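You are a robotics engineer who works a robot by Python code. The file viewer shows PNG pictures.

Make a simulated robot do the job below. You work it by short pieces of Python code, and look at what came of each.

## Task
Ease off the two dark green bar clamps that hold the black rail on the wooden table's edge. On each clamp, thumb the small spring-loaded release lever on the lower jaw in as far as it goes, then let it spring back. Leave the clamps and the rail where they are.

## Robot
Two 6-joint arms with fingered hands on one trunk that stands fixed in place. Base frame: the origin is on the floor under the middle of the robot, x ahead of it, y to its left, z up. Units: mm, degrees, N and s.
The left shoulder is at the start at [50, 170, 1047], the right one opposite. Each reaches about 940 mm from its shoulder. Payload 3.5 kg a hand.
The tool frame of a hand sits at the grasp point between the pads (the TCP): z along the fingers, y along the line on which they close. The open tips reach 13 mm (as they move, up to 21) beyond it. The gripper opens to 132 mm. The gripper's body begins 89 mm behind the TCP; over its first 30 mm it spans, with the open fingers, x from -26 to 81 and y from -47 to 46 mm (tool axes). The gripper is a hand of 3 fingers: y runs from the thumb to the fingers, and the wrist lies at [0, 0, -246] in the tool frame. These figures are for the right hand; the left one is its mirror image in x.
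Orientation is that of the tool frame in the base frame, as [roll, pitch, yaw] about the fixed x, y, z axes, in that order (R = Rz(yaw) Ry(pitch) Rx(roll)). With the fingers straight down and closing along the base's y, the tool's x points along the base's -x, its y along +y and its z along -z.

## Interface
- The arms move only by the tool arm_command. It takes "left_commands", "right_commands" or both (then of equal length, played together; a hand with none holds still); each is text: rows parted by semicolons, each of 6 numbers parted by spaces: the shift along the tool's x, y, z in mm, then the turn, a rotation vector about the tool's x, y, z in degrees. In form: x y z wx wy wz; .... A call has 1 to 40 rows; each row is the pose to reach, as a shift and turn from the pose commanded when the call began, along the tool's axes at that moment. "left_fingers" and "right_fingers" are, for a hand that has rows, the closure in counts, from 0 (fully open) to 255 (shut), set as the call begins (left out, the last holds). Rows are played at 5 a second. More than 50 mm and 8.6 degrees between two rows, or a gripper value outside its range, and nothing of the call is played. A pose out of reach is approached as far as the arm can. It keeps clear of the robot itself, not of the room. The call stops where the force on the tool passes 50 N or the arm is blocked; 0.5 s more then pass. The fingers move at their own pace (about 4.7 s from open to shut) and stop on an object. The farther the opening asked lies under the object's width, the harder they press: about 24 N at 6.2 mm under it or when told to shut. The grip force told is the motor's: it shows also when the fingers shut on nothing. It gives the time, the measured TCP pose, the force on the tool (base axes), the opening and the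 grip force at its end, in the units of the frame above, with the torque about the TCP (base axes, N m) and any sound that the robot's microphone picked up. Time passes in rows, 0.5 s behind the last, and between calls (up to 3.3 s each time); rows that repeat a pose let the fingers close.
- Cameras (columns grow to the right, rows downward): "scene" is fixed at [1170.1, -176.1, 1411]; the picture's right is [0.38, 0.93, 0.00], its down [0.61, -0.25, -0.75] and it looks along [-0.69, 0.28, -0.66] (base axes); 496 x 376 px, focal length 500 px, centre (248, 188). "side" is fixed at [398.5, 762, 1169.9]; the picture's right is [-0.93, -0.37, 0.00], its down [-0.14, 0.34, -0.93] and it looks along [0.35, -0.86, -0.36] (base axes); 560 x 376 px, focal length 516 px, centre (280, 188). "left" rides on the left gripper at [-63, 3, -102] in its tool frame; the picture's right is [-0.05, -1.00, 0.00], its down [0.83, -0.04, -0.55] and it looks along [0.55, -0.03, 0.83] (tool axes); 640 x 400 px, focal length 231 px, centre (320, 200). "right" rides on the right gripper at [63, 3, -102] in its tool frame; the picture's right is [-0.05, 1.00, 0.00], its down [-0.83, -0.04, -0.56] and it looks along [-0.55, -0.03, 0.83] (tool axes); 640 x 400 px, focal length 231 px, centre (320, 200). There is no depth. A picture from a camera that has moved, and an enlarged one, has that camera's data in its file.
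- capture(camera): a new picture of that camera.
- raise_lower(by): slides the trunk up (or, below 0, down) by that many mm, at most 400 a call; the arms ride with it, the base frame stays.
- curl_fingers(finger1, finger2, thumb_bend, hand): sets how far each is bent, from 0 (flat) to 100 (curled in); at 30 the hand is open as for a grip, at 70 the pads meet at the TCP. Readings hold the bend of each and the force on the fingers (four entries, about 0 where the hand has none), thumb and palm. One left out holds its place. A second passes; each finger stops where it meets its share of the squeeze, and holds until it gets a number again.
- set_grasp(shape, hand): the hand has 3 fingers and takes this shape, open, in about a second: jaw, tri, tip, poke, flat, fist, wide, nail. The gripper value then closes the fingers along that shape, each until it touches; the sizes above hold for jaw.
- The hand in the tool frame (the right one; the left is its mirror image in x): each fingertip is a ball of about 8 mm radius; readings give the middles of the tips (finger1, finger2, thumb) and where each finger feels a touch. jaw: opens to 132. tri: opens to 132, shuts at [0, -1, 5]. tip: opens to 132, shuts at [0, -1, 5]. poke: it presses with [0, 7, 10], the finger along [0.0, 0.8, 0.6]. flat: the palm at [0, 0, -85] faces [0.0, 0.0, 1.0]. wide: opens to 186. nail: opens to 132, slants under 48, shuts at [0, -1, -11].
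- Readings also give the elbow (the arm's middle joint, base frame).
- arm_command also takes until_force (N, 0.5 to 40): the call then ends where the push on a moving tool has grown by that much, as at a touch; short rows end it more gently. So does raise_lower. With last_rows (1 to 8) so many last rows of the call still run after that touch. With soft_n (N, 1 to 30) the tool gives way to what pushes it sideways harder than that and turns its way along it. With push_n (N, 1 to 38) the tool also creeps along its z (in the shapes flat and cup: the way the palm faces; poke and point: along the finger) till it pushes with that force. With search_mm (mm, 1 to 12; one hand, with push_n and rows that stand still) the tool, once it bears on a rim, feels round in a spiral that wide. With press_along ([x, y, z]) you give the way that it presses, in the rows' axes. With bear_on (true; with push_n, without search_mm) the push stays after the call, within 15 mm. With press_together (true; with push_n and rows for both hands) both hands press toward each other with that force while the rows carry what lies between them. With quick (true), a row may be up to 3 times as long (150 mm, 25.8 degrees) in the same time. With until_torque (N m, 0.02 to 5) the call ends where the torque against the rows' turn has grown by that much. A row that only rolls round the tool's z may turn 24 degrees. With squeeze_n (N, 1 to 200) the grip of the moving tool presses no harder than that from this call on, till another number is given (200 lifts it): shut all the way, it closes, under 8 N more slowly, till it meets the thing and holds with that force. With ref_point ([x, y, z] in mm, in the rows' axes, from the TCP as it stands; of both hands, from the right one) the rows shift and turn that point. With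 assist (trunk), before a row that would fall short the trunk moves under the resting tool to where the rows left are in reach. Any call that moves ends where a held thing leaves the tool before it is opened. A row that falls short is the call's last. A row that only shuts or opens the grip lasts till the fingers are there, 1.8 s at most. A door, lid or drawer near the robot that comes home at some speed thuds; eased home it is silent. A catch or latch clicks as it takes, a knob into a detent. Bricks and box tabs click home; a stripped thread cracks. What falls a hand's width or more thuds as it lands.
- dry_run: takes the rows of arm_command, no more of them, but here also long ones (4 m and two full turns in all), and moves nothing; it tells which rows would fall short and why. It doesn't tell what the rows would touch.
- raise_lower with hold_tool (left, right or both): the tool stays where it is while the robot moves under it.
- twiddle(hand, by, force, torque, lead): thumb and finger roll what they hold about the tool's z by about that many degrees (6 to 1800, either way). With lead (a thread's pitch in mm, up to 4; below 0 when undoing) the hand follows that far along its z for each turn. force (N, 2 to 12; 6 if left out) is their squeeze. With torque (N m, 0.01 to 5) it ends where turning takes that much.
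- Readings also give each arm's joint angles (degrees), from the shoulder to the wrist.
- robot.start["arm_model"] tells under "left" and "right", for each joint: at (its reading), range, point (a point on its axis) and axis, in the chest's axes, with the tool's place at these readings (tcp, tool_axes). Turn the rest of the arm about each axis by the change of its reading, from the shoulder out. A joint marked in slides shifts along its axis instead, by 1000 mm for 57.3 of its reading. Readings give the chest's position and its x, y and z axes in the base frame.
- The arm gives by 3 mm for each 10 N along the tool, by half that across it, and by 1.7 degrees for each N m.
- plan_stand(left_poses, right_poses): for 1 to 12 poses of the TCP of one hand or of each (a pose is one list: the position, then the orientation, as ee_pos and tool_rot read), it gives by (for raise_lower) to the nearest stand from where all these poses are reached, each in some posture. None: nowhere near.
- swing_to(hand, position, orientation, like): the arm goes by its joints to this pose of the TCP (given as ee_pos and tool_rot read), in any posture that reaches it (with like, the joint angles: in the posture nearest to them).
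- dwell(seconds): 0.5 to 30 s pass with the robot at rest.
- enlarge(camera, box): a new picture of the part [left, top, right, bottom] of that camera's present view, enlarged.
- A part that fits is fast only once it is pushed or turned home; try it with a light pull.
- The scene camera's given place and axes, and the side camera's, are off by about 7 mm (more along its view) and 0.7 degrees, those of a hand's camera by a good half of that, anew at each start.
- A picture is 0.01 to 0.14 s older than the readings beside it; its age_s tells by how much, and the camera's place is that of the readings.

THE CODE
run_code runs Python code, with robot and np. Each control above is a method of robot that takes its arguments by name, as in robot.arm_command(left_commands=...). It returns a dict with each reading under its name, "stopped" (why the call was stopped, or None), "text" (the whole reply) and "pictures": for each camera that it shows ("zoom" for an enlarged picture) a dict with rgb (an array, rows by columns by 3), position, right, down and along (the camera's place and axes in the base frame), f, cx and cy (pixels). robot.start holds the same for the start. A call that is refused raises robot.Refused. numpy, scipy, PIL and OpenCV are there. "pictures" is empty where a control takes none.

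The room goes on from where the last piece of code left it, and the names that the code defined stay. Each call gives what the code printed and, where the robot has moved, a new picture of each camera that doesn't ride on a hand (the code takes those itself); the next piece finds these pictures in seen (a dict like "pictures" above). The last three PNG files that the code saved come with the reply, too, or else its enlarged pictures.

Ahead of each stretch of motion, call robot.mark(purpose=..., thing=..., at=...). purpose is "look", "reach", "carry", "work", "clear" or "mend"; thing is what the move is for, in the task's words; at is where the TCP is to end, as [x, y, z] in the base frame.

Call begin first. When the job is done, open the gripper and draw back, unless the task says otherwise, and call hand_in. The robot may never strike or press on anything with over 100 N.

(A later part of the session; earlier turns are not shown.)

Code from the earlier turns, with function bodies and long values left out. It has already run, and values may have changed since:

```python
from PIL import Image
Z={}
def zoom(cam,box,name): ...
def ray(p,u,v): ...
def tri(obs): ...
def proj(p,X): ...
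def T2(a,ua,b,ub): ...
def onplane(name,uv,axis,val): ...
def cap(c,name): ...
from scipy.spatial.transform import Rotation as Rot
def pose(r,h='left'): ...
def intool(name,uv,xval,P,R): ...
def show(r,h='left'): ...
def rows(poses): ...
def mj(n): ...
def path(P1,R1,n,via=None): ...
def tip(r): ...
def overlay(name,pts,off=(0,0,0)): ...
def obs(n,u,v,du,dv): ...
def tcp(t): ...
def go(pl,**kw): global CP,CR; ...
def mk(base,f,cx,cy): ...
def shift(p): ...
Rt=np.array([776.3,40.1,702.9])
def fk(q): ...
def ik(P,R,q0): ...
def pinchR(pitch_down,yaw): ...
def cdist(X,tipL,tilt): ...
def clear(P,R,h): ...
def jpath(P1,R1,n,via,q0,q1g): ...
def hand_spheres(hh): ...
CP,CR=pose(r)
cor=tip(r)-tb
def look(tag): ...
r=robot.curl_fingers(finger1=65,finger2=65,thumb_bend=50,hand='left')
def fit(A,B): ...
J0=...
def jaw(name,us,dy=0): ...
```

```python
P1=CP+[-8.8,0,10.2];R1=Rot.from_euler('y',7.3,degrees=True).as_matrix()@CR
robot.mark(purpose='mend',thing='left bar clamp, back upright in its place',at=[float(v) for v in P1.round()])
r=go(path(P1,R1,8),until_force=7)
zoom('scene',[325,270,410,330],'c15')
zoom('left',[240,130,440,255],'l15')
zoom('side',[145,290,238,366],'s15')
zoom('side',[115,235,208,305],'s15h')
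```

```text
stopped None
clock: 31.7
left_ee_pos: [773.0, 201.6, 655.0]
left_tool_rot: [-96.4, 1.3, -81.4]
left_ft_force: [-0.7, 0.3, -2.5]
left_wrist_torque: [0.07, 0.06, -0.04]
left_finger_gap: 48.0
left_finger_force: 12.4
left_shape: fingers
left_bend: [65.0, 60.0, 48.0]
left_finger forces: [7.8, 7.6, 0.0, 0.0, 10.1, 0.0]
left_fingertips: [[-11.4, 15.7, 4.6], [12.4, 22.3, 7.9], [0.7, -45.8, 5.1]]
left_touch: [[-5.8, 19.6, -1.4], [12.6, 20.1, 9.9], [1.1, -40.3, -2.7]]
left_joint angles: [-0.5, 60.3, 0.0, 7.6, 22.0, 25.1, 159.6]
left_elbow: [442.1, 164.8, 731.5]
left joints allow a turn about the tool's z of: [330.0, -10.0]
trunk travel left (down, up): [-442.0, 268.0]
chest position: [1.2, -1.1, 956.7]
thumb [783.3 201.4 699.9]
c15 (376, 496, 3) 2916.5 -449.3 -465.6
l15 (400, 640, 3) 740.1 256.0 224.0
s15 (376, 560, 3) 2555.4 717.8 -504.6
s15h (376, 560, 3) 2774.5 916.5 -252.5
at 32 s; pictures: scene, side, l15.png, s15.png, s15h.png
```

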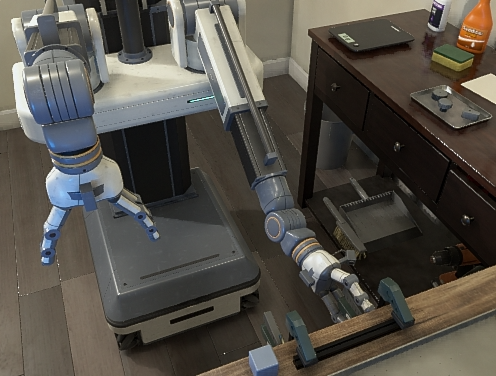

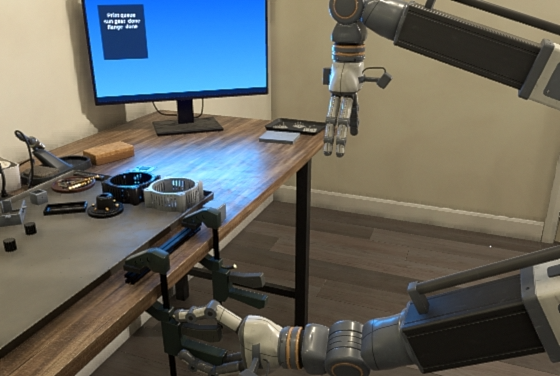

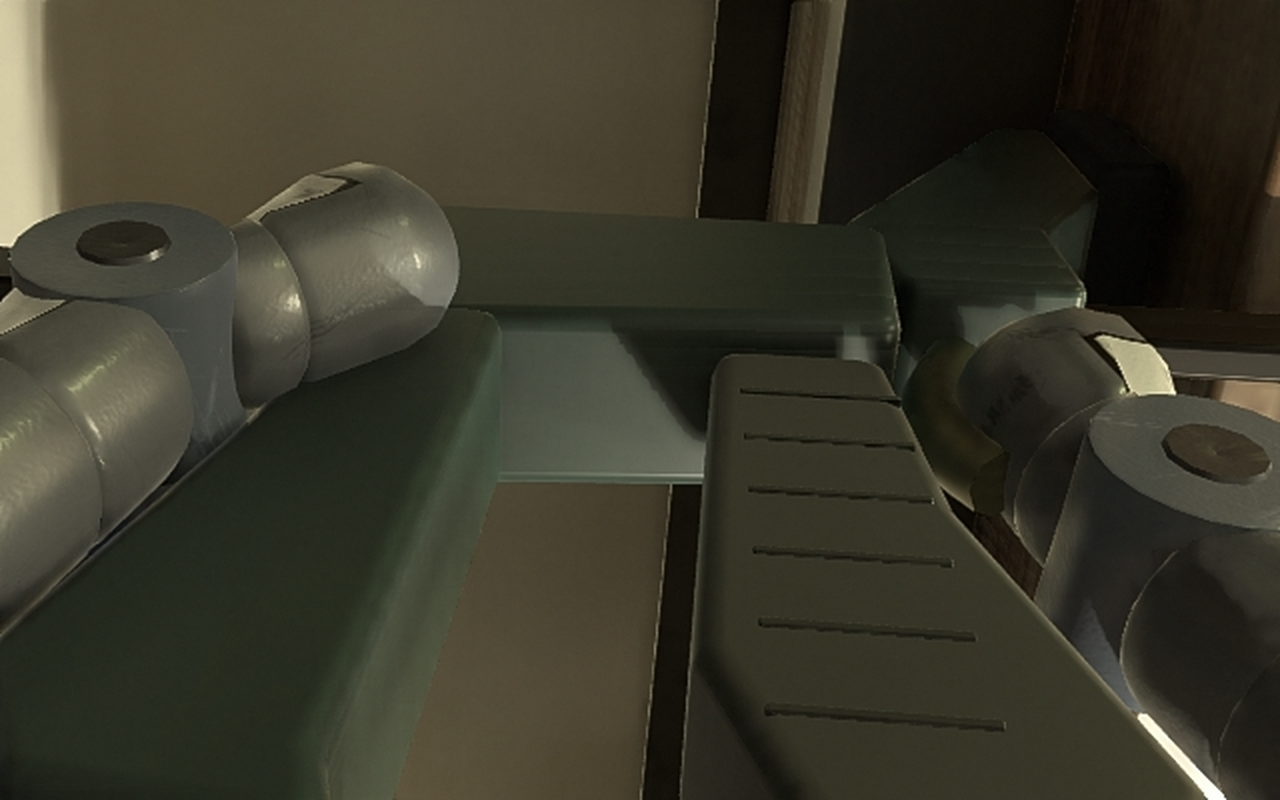

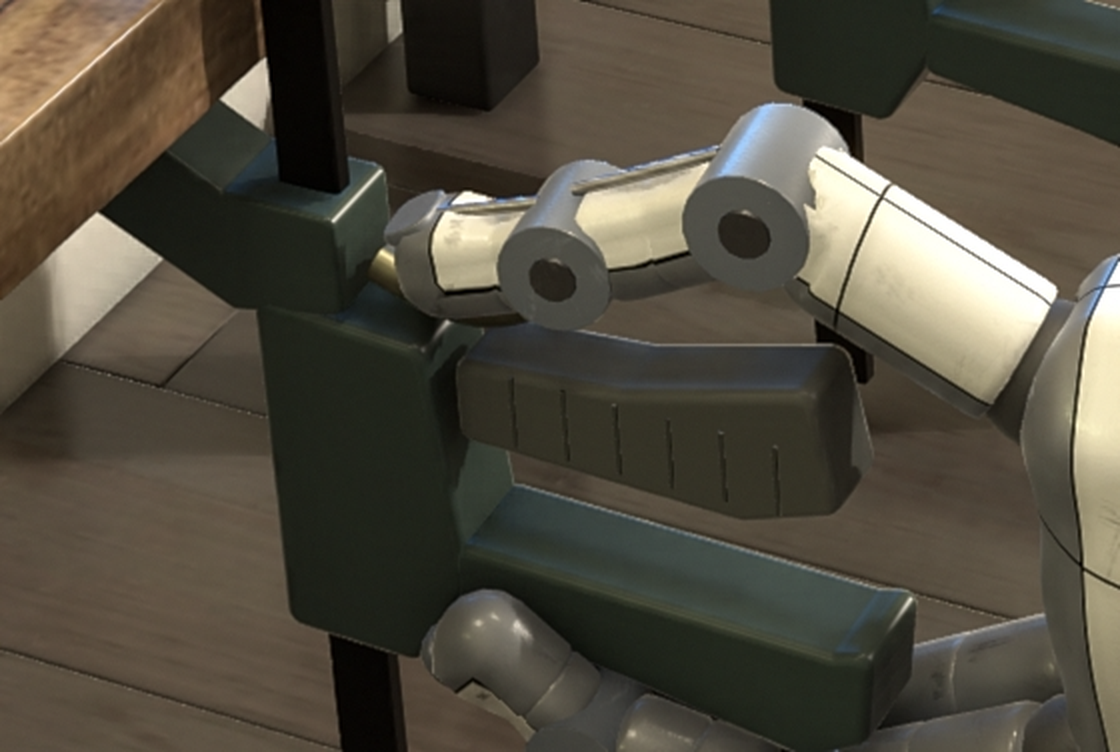

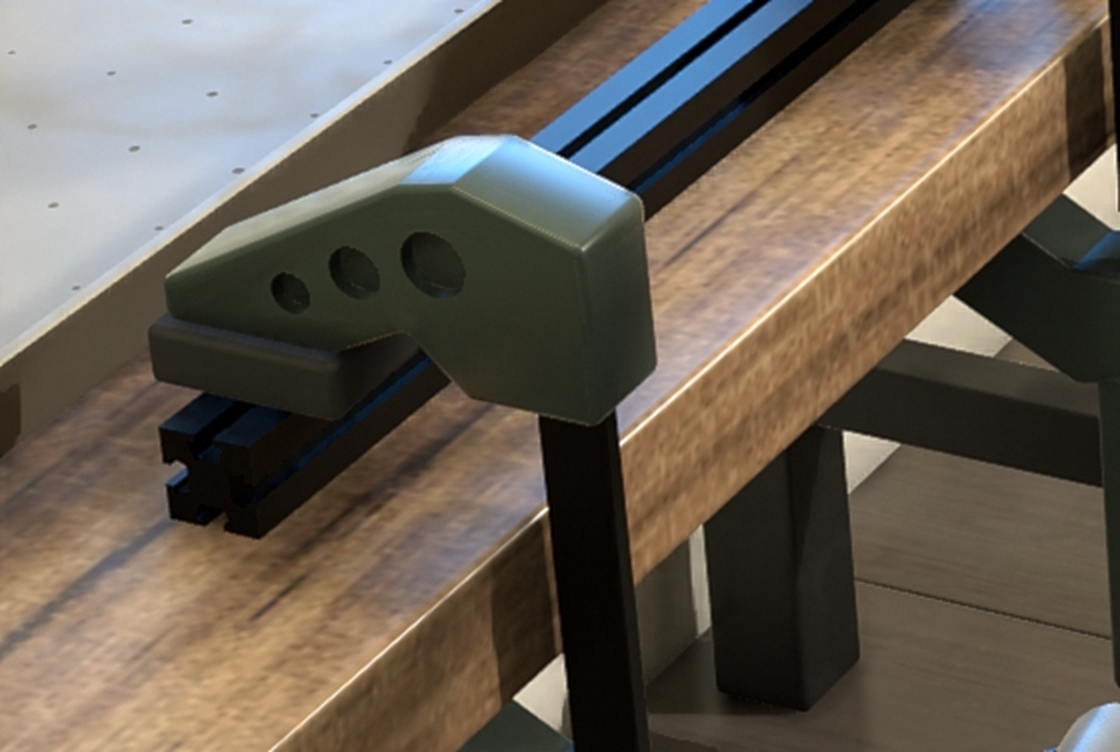

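```python
robot.mark(purpose='clear',thing='release lever of the left bar clamp',at=[float(v) for v in CP.round()])
r=robot.curl_fingers(thumb_bend=34,hand='left'); show(r); print(tip(r))
zoom('left',[240,130,440,255],'l16')
zoom('side',[145,290,238,366],'s16')
zoom('side',[115,235,208,305],'s16h')
```

```text
stopped None
clock: 32.6
left_ee_pos: [772.7, 202.0, 655.2]
left_tool_rot: [-96.2, 1.2, -81.3]
left_ft_force: [0.2, 0.1, -1.6]
left_mean force: [-0.19, 0.01, -1.81]
left_wrist_torque: [0.0, -0.02, 0.01]
left_finger_gap: 63.4
left_finger_force: 1.5
left_shape: fingers
left_bend: [65.0, 59.0, 43.0]
left_finger forces: [1.2, 1.0, 0.1, 0.0, 0.0, 0.0]
left_fingertips: [[-11.4, 15.7, 4.6], [11.8, 24.6, 7.4], [0.0, -61.2, 5.3]]
left_touch: [[-4.0, 20.0, -0.9], [12.3, 17.6, 9.2], -]
left_joint angles: [-0.4, 60.2, 0.0, 7.6, 22.0, 25.2, 159.7]
left_elbow: [442.1, 164.8, 731.5]
trunk travel left (down, up): [-442.0, 268.0]
chest position: [1.1, -1.1, 956.7]
[784.63280484 202.5490916  715.45642428]
l16 (400, 640, 3) 740.1 256.0 224.0
s16 (376, 560, 3) 2555.4 717.8 -504.6
s16h (376, 560, 3) 2774.5 916.5 -252.5
at 33 s; pictures: scene, side, l16.png, s16.png, s16h.png
```

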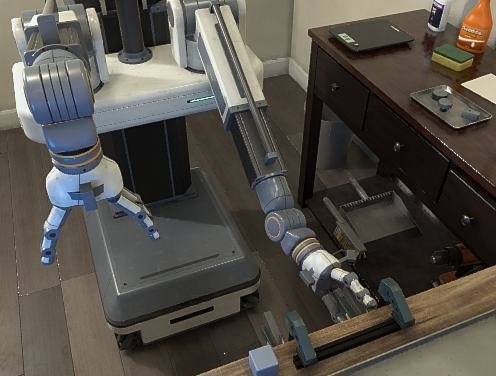

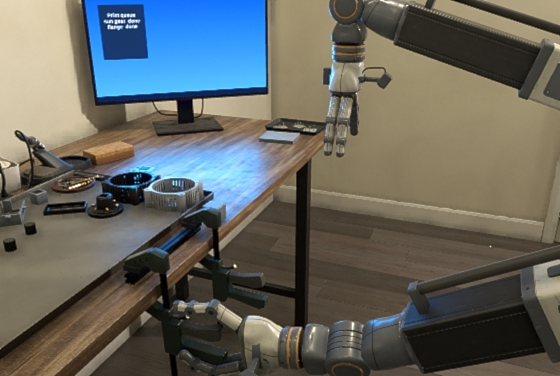

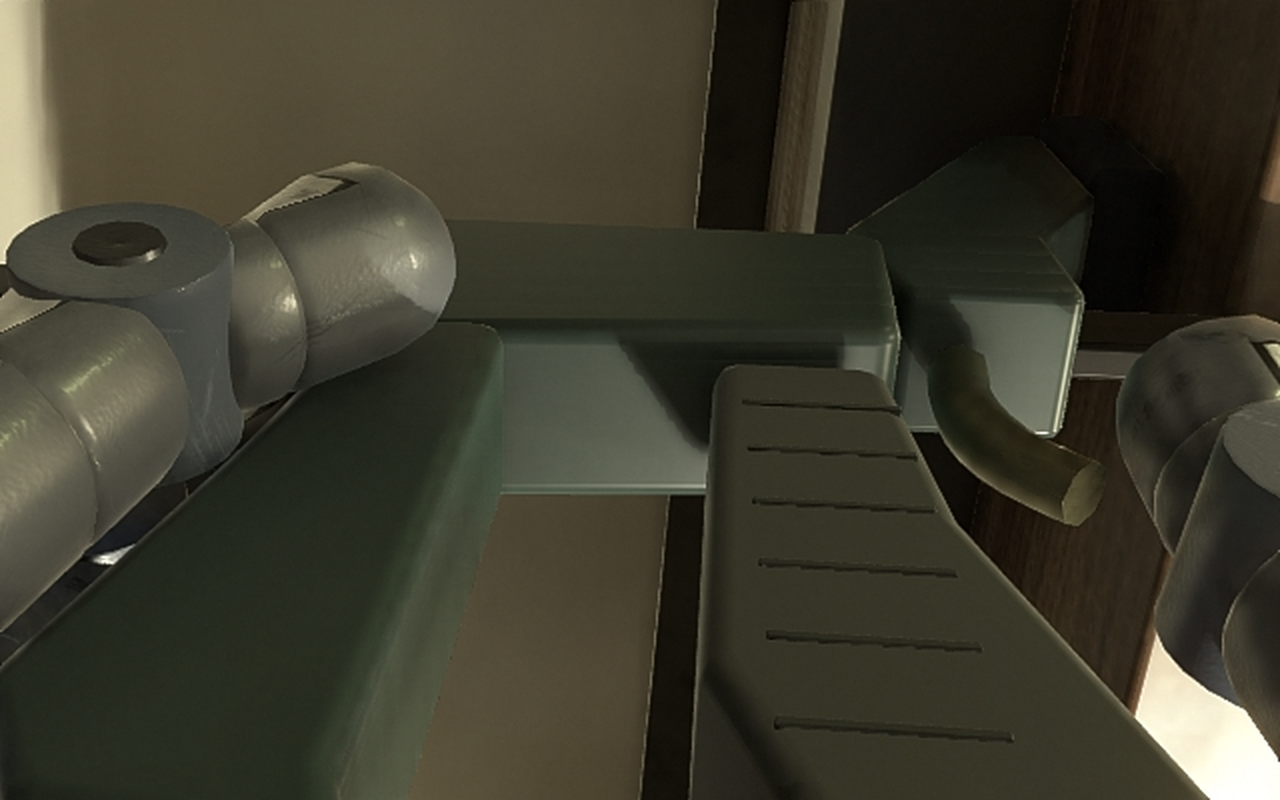

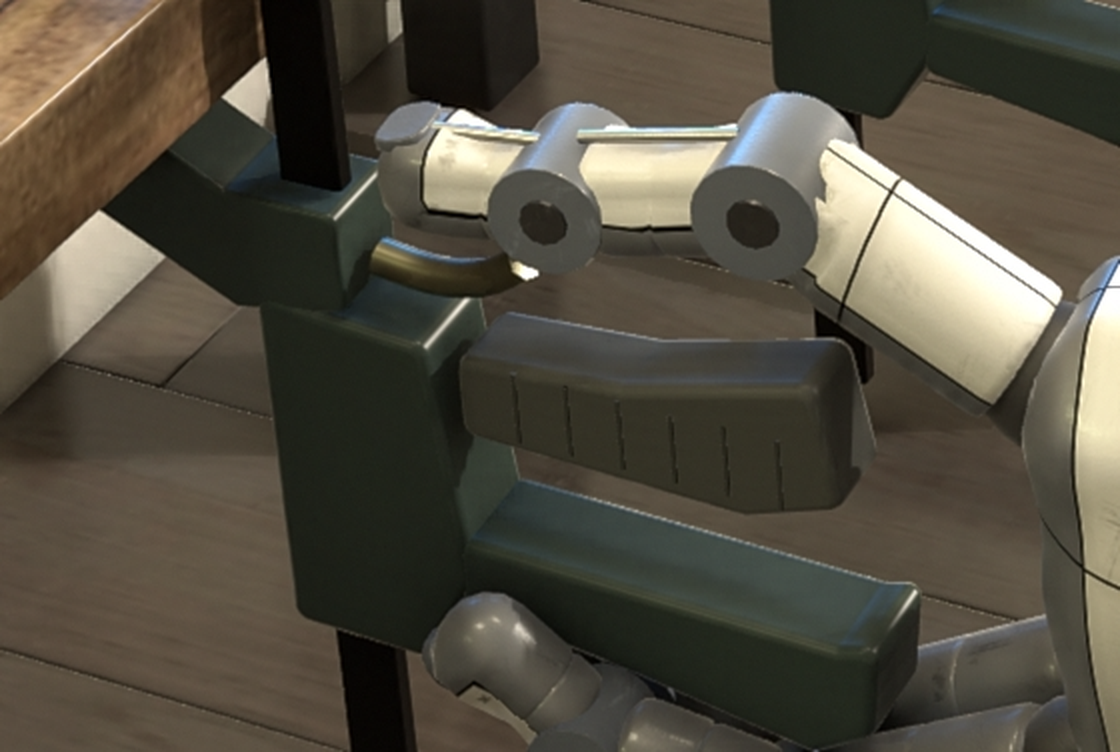

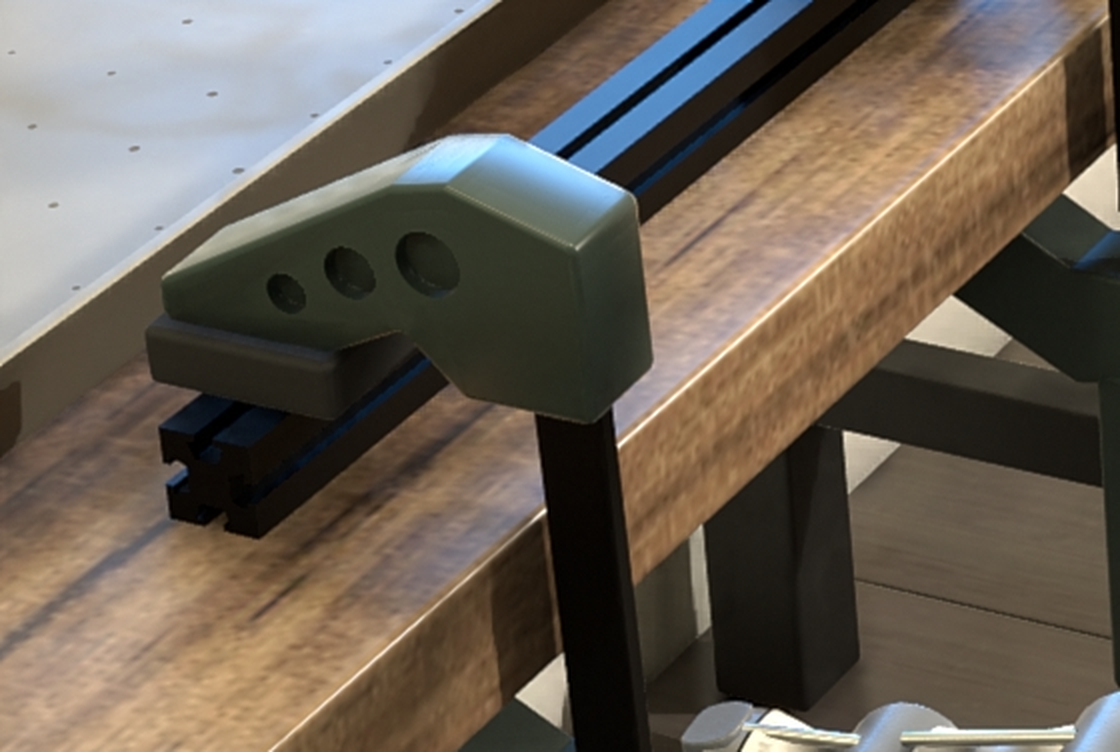

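```python
r=robot.curl_fingers(finger1=42,finger2=42,hand='left'); show(r); print(tip(r))
zoom('scene',[325,270,410,330],'c17')
zoom('side',[145,290,238,366],'s17')
zoom('side',[115,235,208,305],'s17h')
cap('left','l17')
```

```text
stopped None
clock: 33.9
left_ee_pos: [772.7, 201.9, 655.5]
left_tool_rot: [-96.2, 1.3, -81.3]
left_ft_force: [0.0, -0.1, -0.5]
left_mean force: [-0.16, 0.08, -0.27]
left_wrist_torque: [0.0, -0.02, 0.02]
left_finger_gap: 107.2
left_finger_force: 0.0
left_shape: fingers
left_bend: [45.0, 43.0, 35.0]
left_finger forces: [0.0, 0.0, 0.0, 0.0, 0.0, 0.0]
left_fingertips: [[-11.8, 48.5, 7.2], [12.1, 51.6, 5.9], [0.1, -72.9, 4.2]]
left_joint angles: [-0.4, 60.3, 0.0, 7.6, 22.0, 25.2, 159.7]
left_elbow: [442.1, 164.8, 731.5]
trunk travel left (down, up): [-442.0, 268.0]
chest position: [1.0, -1.1, 956.7]
[784.87222826 202.00851359 727.49920197]
c17 (376, 496, 3) 2916.5 -449.3 -465.6
s17 (376, 560, 3) 2555.4 717.8 -504.6
s17h (376, 560, 3) 2774.5 916.5 -252.5
at 34 s; pictures: scene, side, s17.png, s17h.png, l17.png
```

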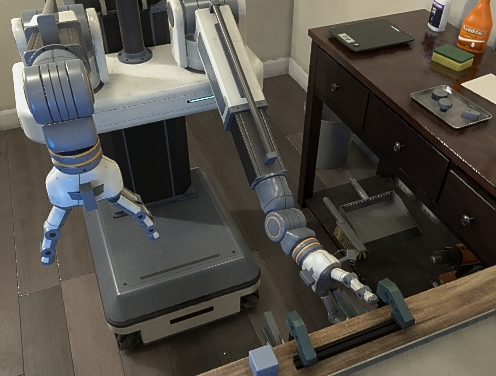

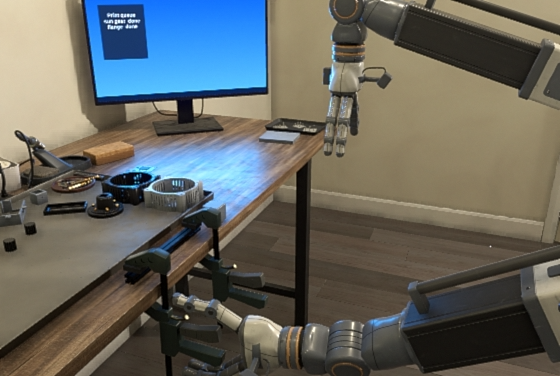

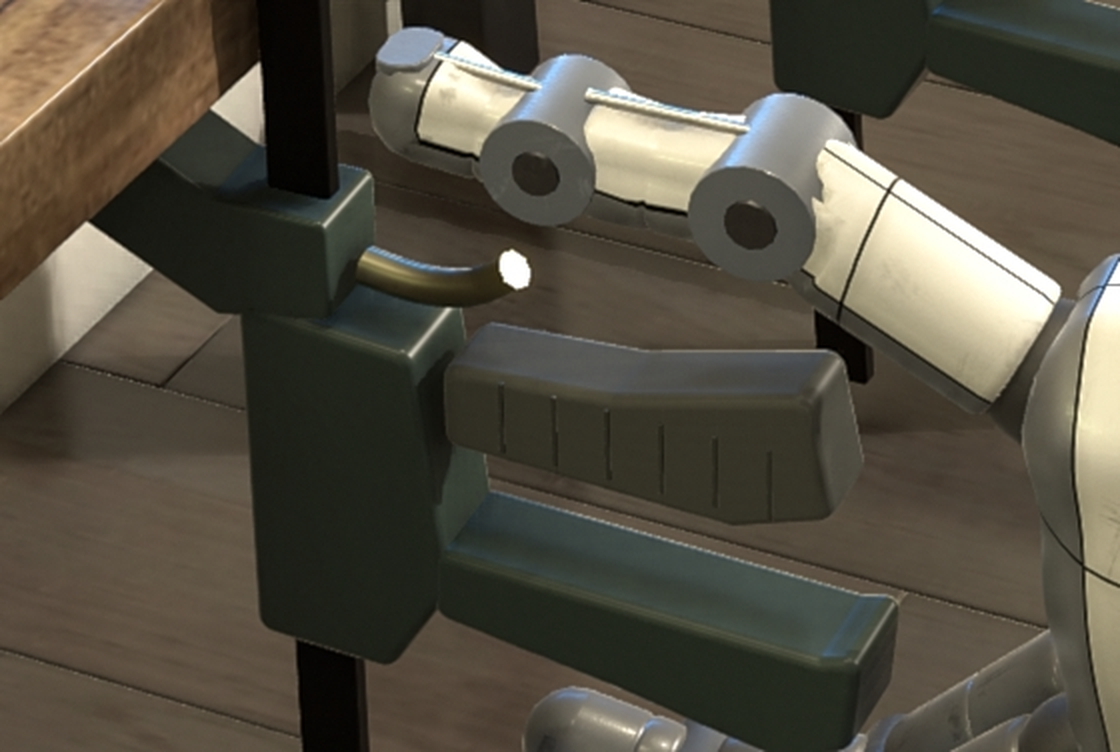

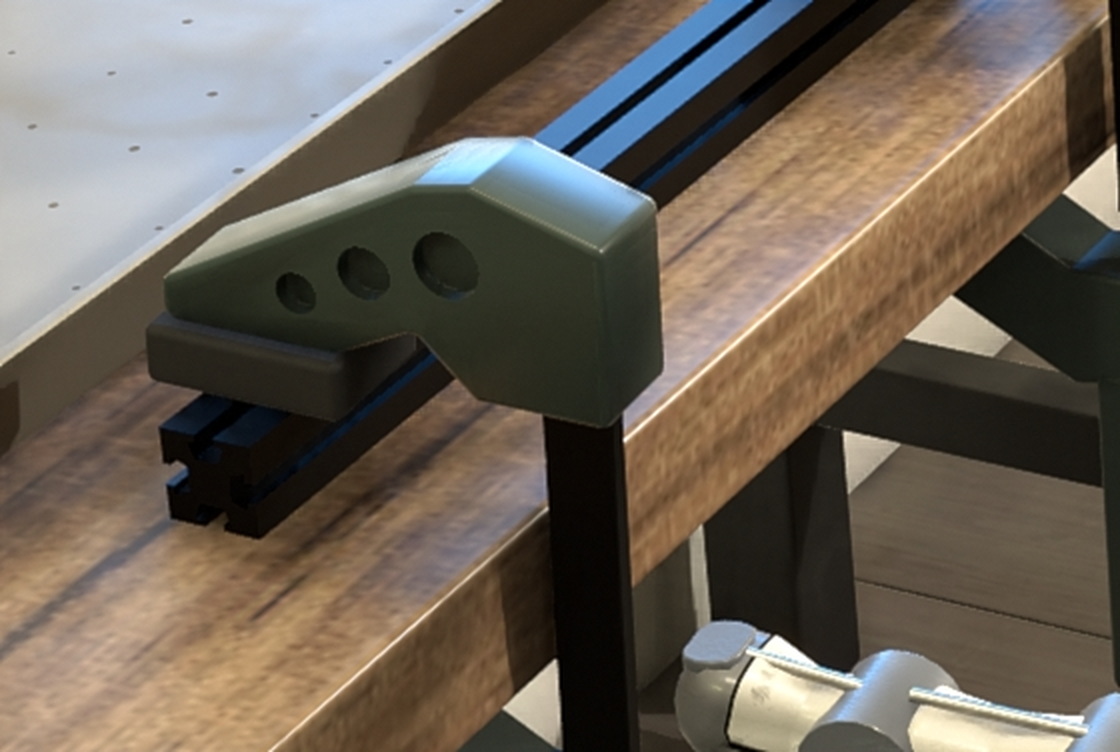

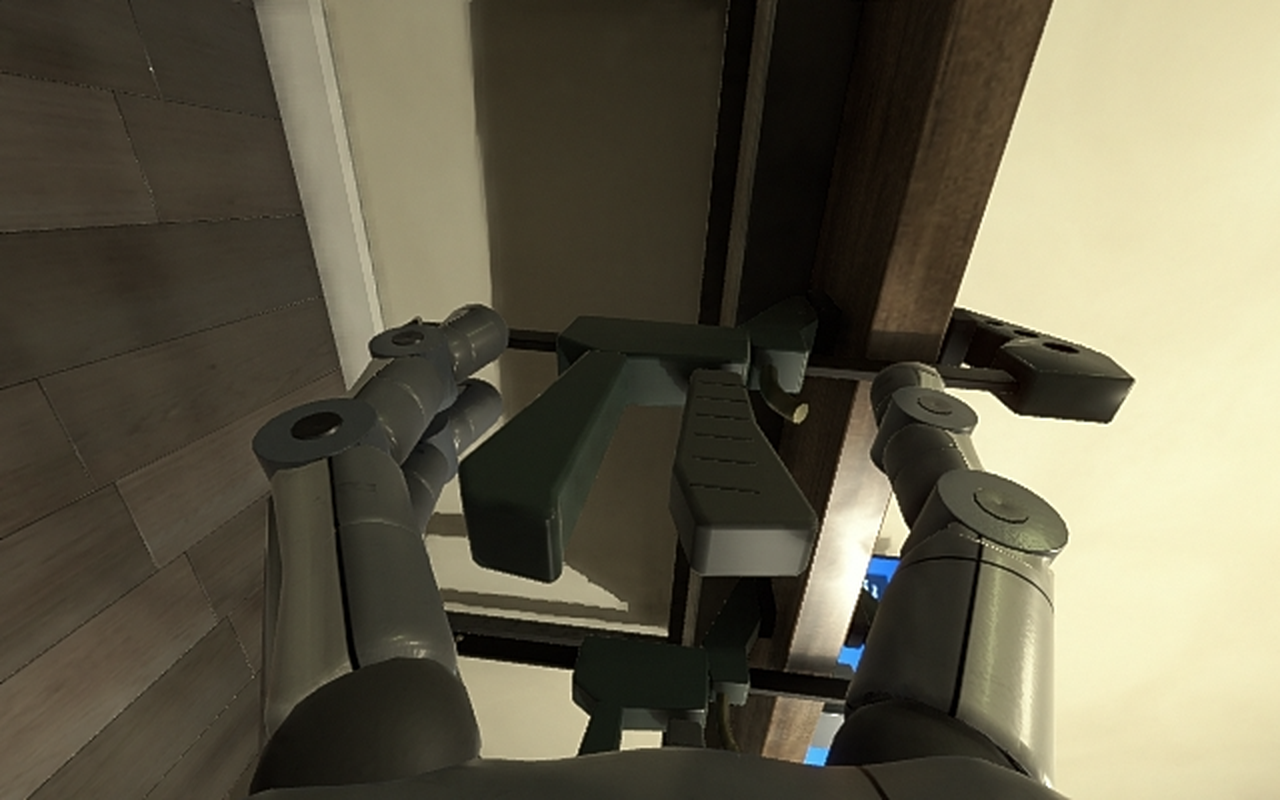

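```python
def hand_spheres(hh):
    S=[]
    for x,s,n,h,pip in((-12,1,'f1',hh[0],56),(12,1,'f2',hh[0],56),(0,-1,'th',hh[1],60)):
        pts=[np.array(p,float) for p in[(x,s*h,5),(x,s*np.interp(h,[23,53,75],[34,59,69]),-16),(x,s*pip,-48),(x,s*28,-94)]]
        for a,b,rr in zip(pts,pts[1:],(9,10.5,12)):
            for t in (0,.2,.4,.6,.8):S.append((a+(b-a)*t,rr,n))
    for y in(-20,20):S.append((np.array([0,y,-113.]),30,'body'))
    S.append((np.array([-68,3,-108.]),22,'cam'));S.append((np.array([0,0,-180.]),40,'wrist'));S.append((np.array([0,0,-246.]),50,'wrist'))
    return S
TL=np.array([771,199.5,698.]);tiltL=1.5;TR=np.array([770,42,702.8])
RR_=pinchR(6,0);PR_=np.array([770.5,42,657.5])
pl=path(PR_,RR_,14,via=[[715,190,656],[715,54,657]])
for P,R in pl: print(P.round(),clear(P,R,(50,72)))
dr=robot.dry_run(left_commands=rows(pl))['text'];print(dr)
assert dr.startswith('every row') and min(clear(P,R,(50,72))[0] for P,R in pl)>3
robot.mark(purpose='reach',thing='release lever and handle of the right bar clamp',at=[float(v) for v in PR_.round()])
r=go(pl)
zoom('left',[200,120,480,280],'l18')
zoom('side',[190,238,298,322],'s18')
zoom('scene',[245,295,330,365],'c18')
```

```text
[771. 202. 655.] (4.9, 'f1', 'L', 'handle')
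[764. 200. 655.] (8.8, 'f1', 'L', 'handle')
[755. 194. 655.] (10.7, 'f1', 'L', 'handle')
[746. 183. 656.] (11.8, 'f1', 'L', 'handle')
[737. 166. 656.] (14.2, 'f1', 'L', 'handle')
[731. 146. 656.] (28.5, 'f1', 'L', 'handle')
[729. 122. 656.] (49.9, 'f1', 'L', 'handle')
[731.  99. 657.] (34.6, 'f2', 'R', 'handle')
[736.  78. 657.] (20.8, 'f2', 'R', 'handle')
[744.  62. 657.] (16.2, 'f2', 'R', 'handle')
[753.  51. 657.] (12.1, 'th', 'R', 'trigger')
[762.  45. 657.] (8.0, 'th', 'R', 'trigger')
[768.  43. 657.] (4.8, 'th', 'R', 'trigger')
[770.  42. 658.] (3.6, 'th', 'R', 'trigger')
every row is in reach
left fingertips at the last pose, as now bent (base frame): [[772.0, 54.0, 606.0], [771.0, 30.0, 603.0], [782.0, 42.0, 728.0]]
stopped None
clock: 37.1
left_ee_pos: [769.8, 41.8, 656.7]
left_tool_rot: [-96.1, 0.2, -90.0]
left_ft_force: [0.7, -0.2, 0.0]
left_wrist_torque: [0.02, 0.0, 0.0]
left_finger_gap: 109.7
left_finger_force: 0.0
left_shape: fingers
left_bend: [42.0, 42.0, 36.0]
left_finger forces: [0.0, 0.0, 0.1, 0.0, 0.0, 0.1]
left_fingertips: [[-11.4, 53.8, 5.4], [12.1, 53.4, 5.3], [0.0, -69.3, 3.8]]
left_joint angles: [-15.2, 61.0, 0.0, 8.1, 35.1, 27.2, 149.3]
left_elbow: [440.7, 63.7, 730.7]
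left joints allow a turn about the tool's z of: [320.0, -20.0]
trunk travel left (down, up): [-442.0, 268.0]
chest position: [1.0, -1.3, 956.7]
thumb [780.9  41.6 725.2]
l18 (400, 640, 3) 528.7 274.3 200.0
s18 (376, 560, 3) 2312.1 441.1 -223.8
c18 (376, 496, 3) 2684.6 35.8 -574.7
at 37 s; pictures: scene, side, l18.png, s18.png, c18.png
```

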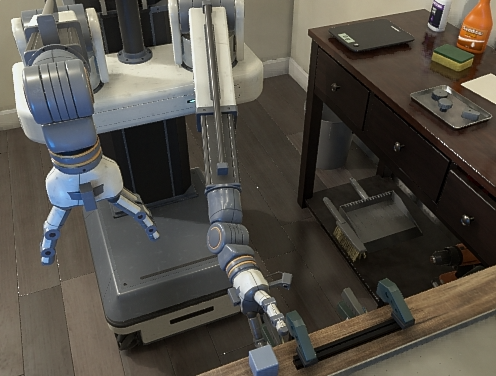

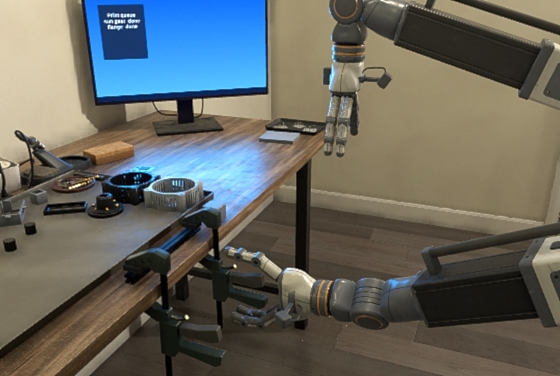

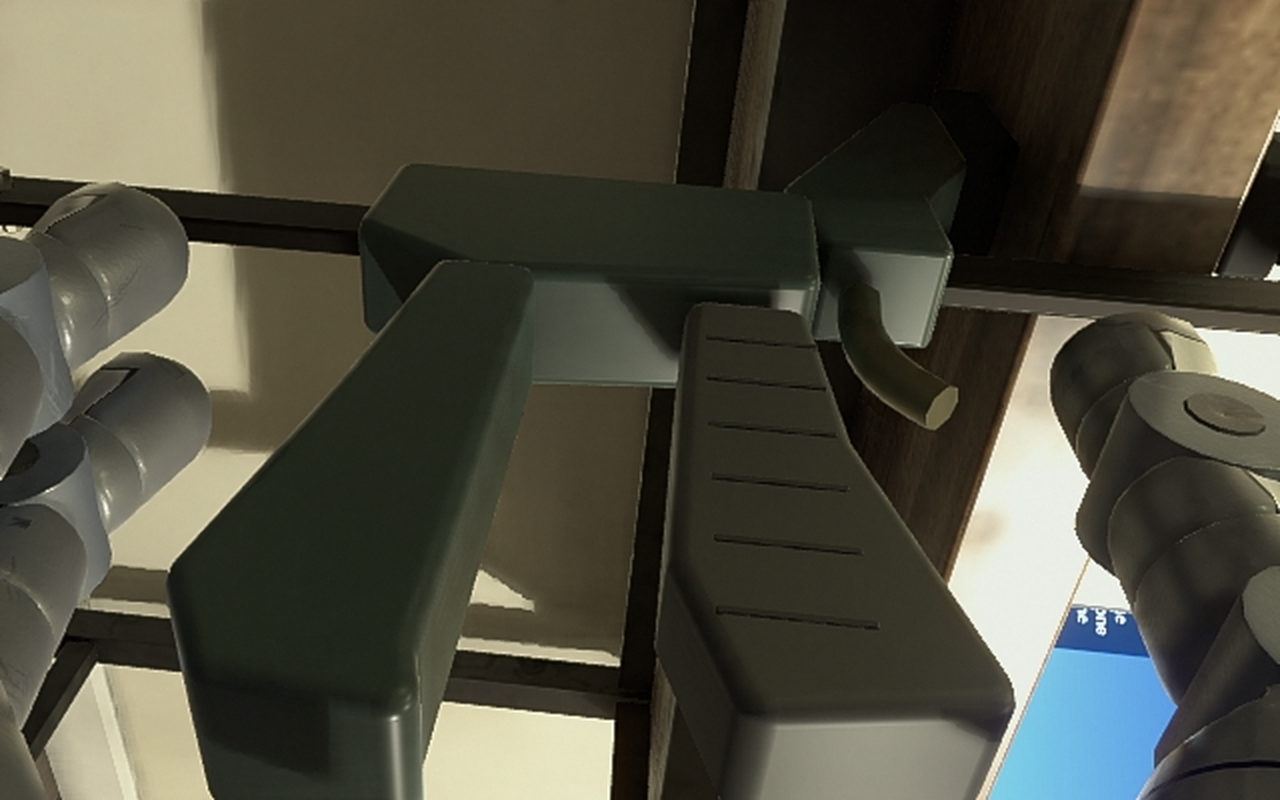

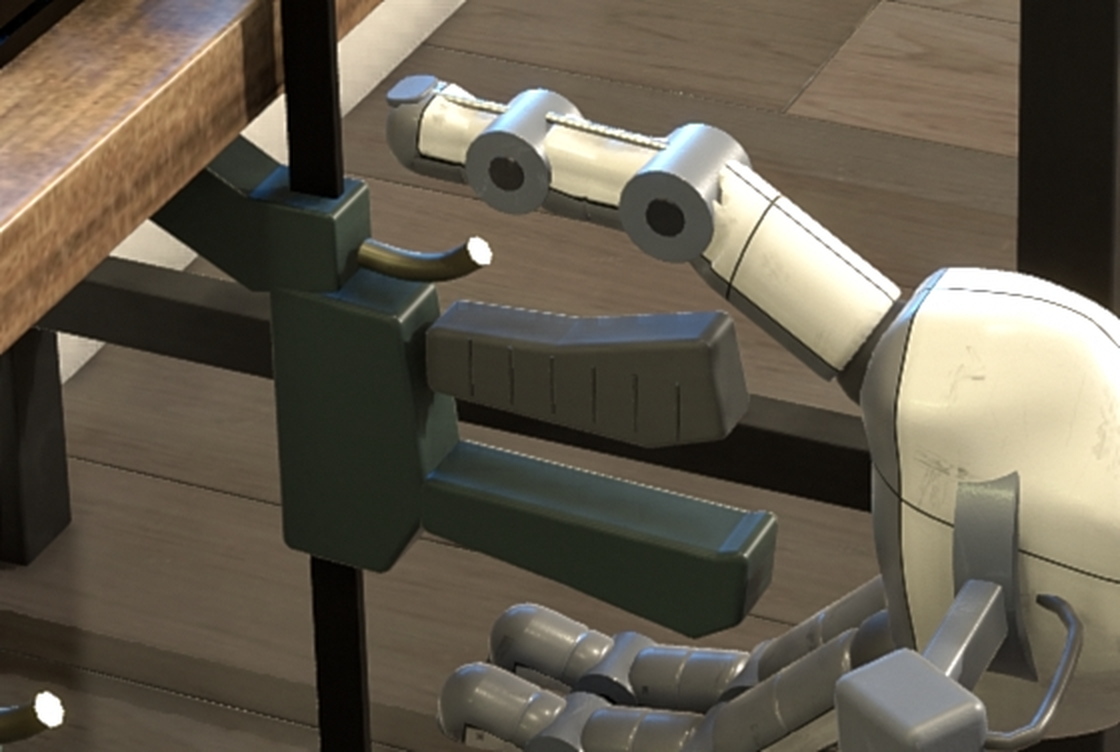

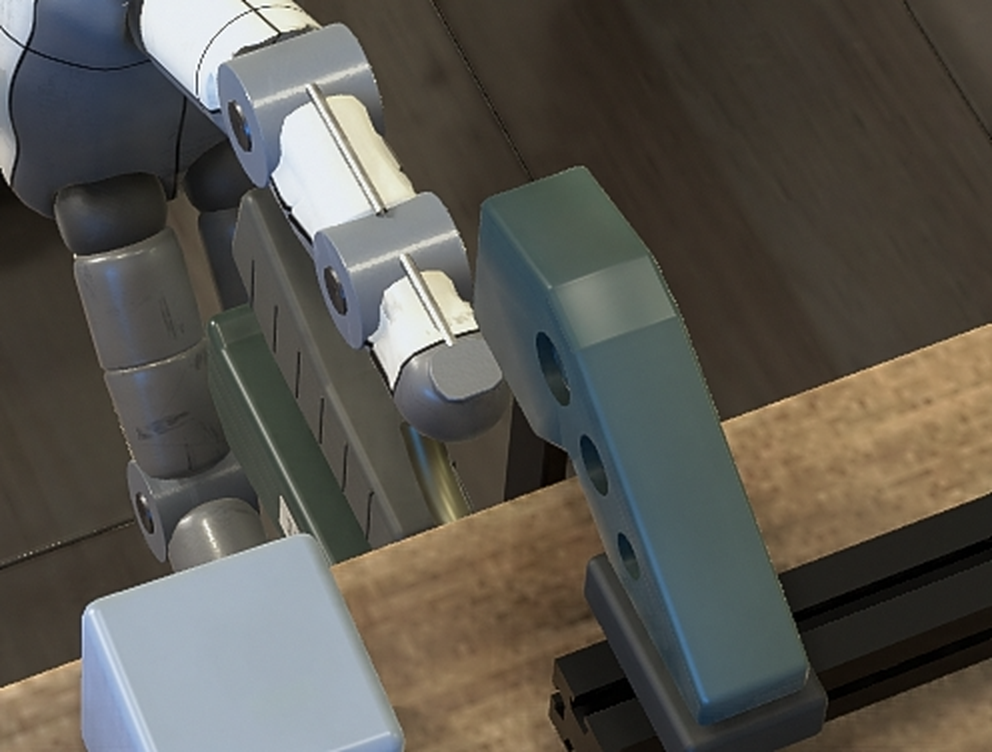

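```python
tb,e=T2('s18',(430,130),'c18',(451,386)); print(tb,e,'rel to lever',tb-Rt,'cor',tip(r)-tb)
print('f2',T2('s18',(528,642),'c18',(218,546)))
P,R=pose(r); print([(P+R@np.array(t)).round(1) for t in r['left_fingertips']])
```

```text
[786.6  39.4 727.8] [0.5, 0.5] rel to lever [10.3 -0.7 24.9] cor [-5.65741567  2.16087706 -2.59660129]
f2 (array([753.6,  34.1, 619.8]), [16.0, 16.0])
[array([769.5,  53.4, 602.7]), array([769.4,  29.9, 603. ]), array([780.9,  41.6, 725.2])]
at 37 s; pictures: none, as the robot has not moved
```

```python
robot.mark(purpose='work',thing='release lever of the right bar clamp',at=[float(v) for v in CP.round()])
r=robot.curl_fingers(finger1=60.5,finger2=60.5,thumb_bend=39,hand='left'); show(r); print(tip(r))
zoom('left',[240,130,440,255],'l19')
ff=r['left_finger forces']
if ff[0]>0.2 and ff[1]>0.2:
    r=robot.curl_fingers(finger1=63,finger2=63,thumb_bend=50.5,hand='left'); show(r); print(tip(r))
zoom('left',[240,130,440,255],'l20')
zoom('side',[190,245,283,315],'s20')
zoom('side',[165,190,258,260],'s20h')
```

```text
stopped None
clock: 38.4
left_ee_pos: [768.3, 42.4, 655.7]
left_tool_rot: [-96.1, 0.2, -90.0]
left_ft_force: [-0.5, -0.1, 0.4]
left_mean force: [-0.17, 0.24, 0.07]
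left_wrist_torque: [0.01, 0.0, -0.02]
left_finger_gap: 74.1
left_finger_force: 1.2
left_shape: fingers
left_bend: [59.0, 59.0, 41.0]
left_finger forces: [1.2, 1.4, 0.0, 0.0, 0.1, 0.1]
left_fingertips: [[-11.8, 25.6, 6.0], [11.9, 25.8, 5.7], [0.4, -62.0, 3.5]]
left_touch: [[-9.0, 20.4, 3.9], [9.4, 19.6, 4.0], -]
left_joint angles: [-15.1, 60.9, 0.0, 8.1, 35.1, 27.2, 149.3]
left_elbow: [437.9, 65.7, 734.6]
trunk travel left (down, up): [-442.0, 268.0]
chest position: [1.1, -1.3, 956.6]
[778.36855523  41.78610569 716.97525871]
l19 (400, 640, 3) 740.1 256.0 224.0
stopped None
clock: 39.8
left_ee_pos: [768.8, 42.3, 655.4]
left_tool_rot: [-96.4, 0.2, -89.9]
left_ft_force: [0.8, -0.6, -0.2]
left_mean force: [-0.37, 0.27, 0.03]
left_wrist_torque: [0.05, 0.31, -0.01]
left_finger_gap: 57.3
left_finger_force: 7.4
left_shape: fingers
left_bend: [60.0, 60.0, 48.0]
left_finger forces: [3.6, 5.8, 0.0, 0.1, 6.8, 0.0]
left_fingertips: [[-12.0, 25.1, 6.9], [11.6, 25.0, 5.6], [0.2, -45.7, 2.8]]
left_touch: [[-9.5, 19.7, 4.3], [8.6, 20.8, 5.1], [0.4, -40.3, -2.6]]
left_joint angles: [-15.1, 61.0, 0.0, 8.1, 35.2, 27.0, 149.3]
left_elbow: [438.6, 64.4, 734.2]
trunk travel left (down, up): [-442.0, 268.0]
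chest position: [1.4, -1.3, 956.7]
heard: thud
[776.67729223  41.95631002 700.50210798]
l20 (400, 640, 3) 740.1 256.0 224.0
s20 (376, 560, 3) 2774.5 513.7 -306.2
s20h (376, 560, 3) 2774.5 647.9 -10.7
at 40 s; pictures: scene, side, l20.png, s20.png, s20h.png
```

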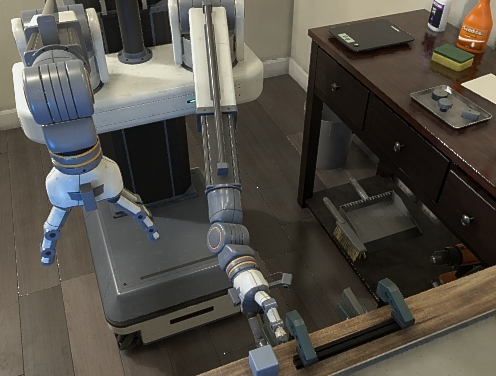

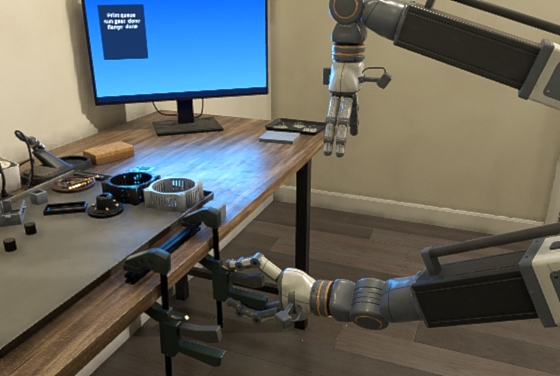

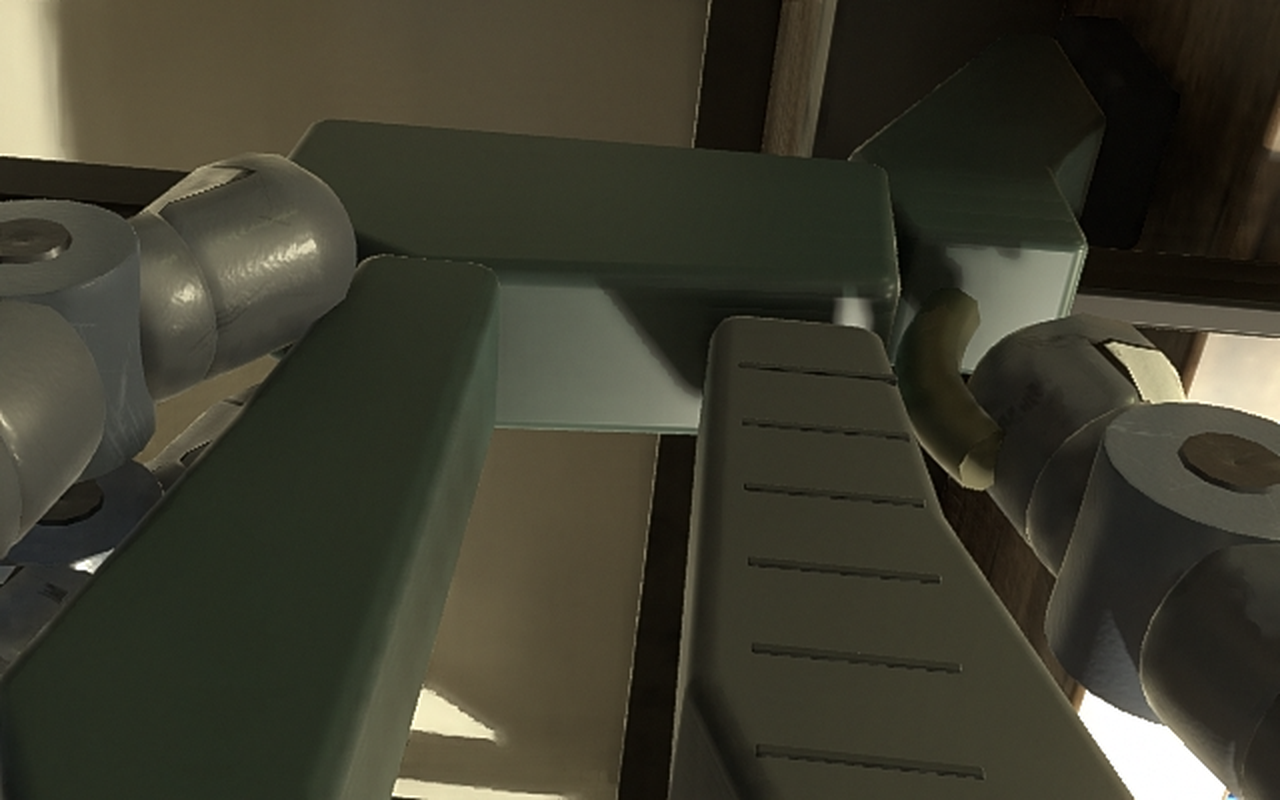

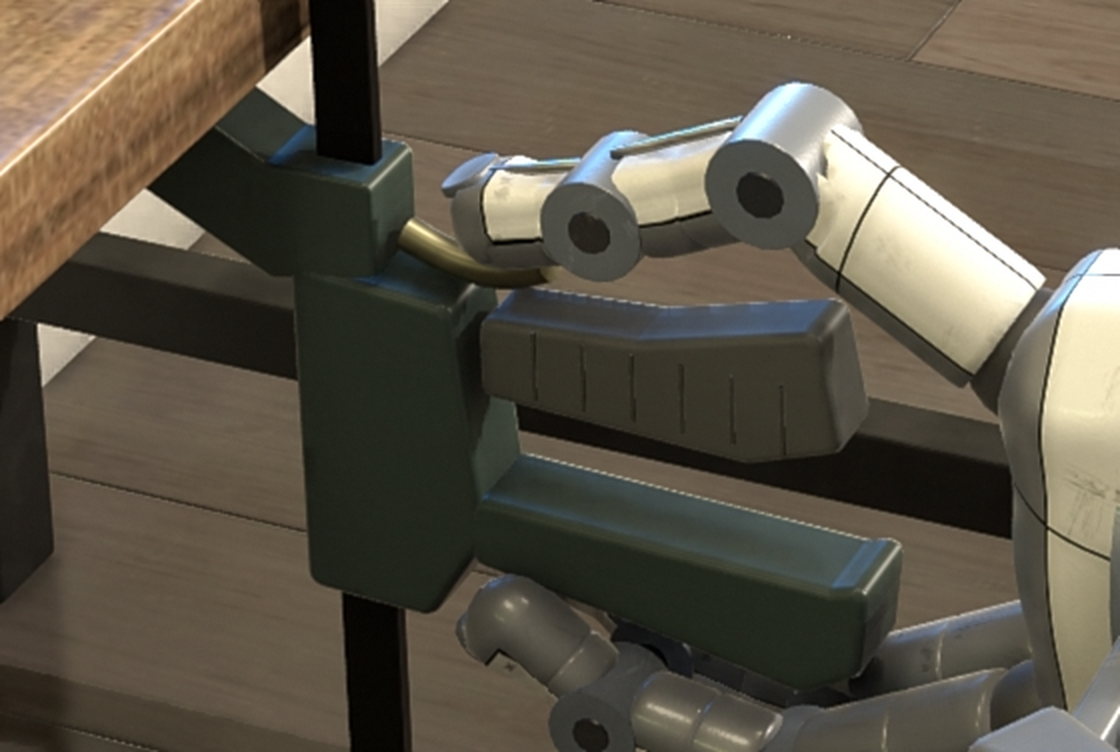

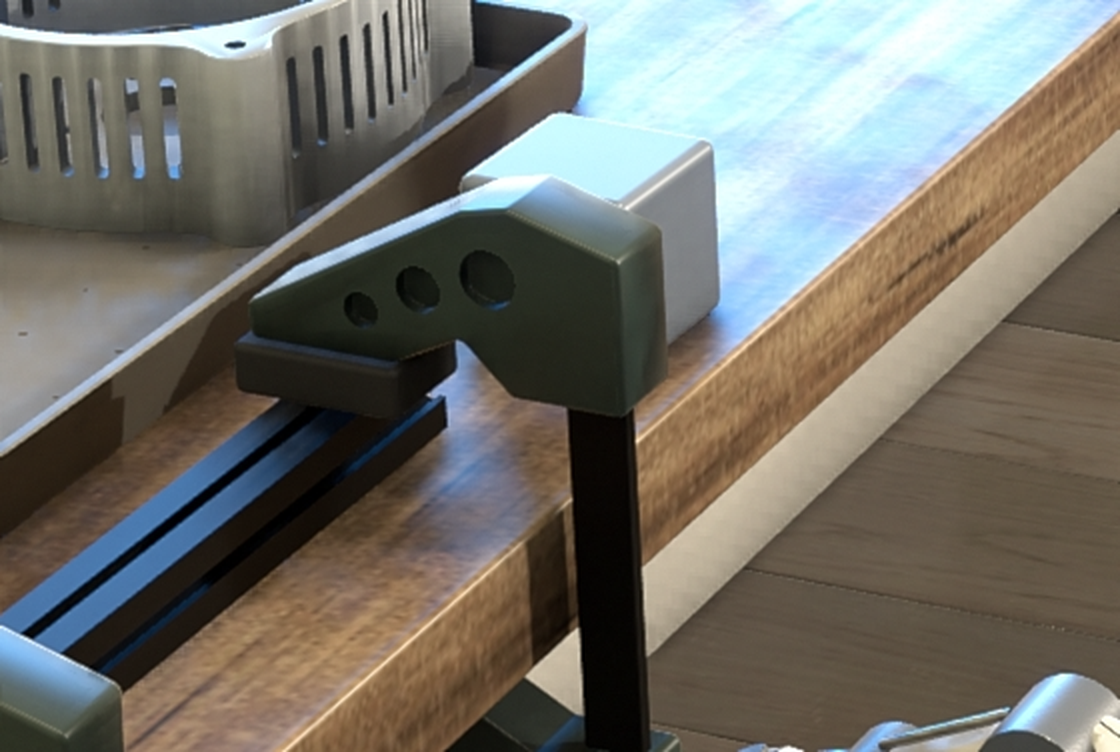

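```python
zoom('left',[240,130,440,255],'l21')
a=onplane('s2',(543,226),1,40.1)-onplane('s2',(405,228),1,40.1)
b=onplane('s20',(550,267),1,40.1)-onplane('s20',(405,231),1,40.1)
print(a,b,np.degrees(np.arctan2(a[2],-a[0])-np.arctan2(b[2],-b[0])))
W=Image.new('RGB',(1500,1000))
for i,n in enumerate(['l16','l14','l15','l19','l20','l21']):
    W.paste(Image.fromarray(np.clip(Z[n]['rgb'][130:280,425:575]*2.0,0,255).astype('uint8')).resize((500,500),Image.LANCZOS),((i%3)*500,(i//3)*500))
W.save('cmp.png')
```

```text
l21 (400, 640, 3) 740.1 256.0 224.0
[-26.1   0.    6. ] [-27.2   0.   -1. ] 15.05202370449296
at 40 s; pictures: l21.png, cmp.png
```

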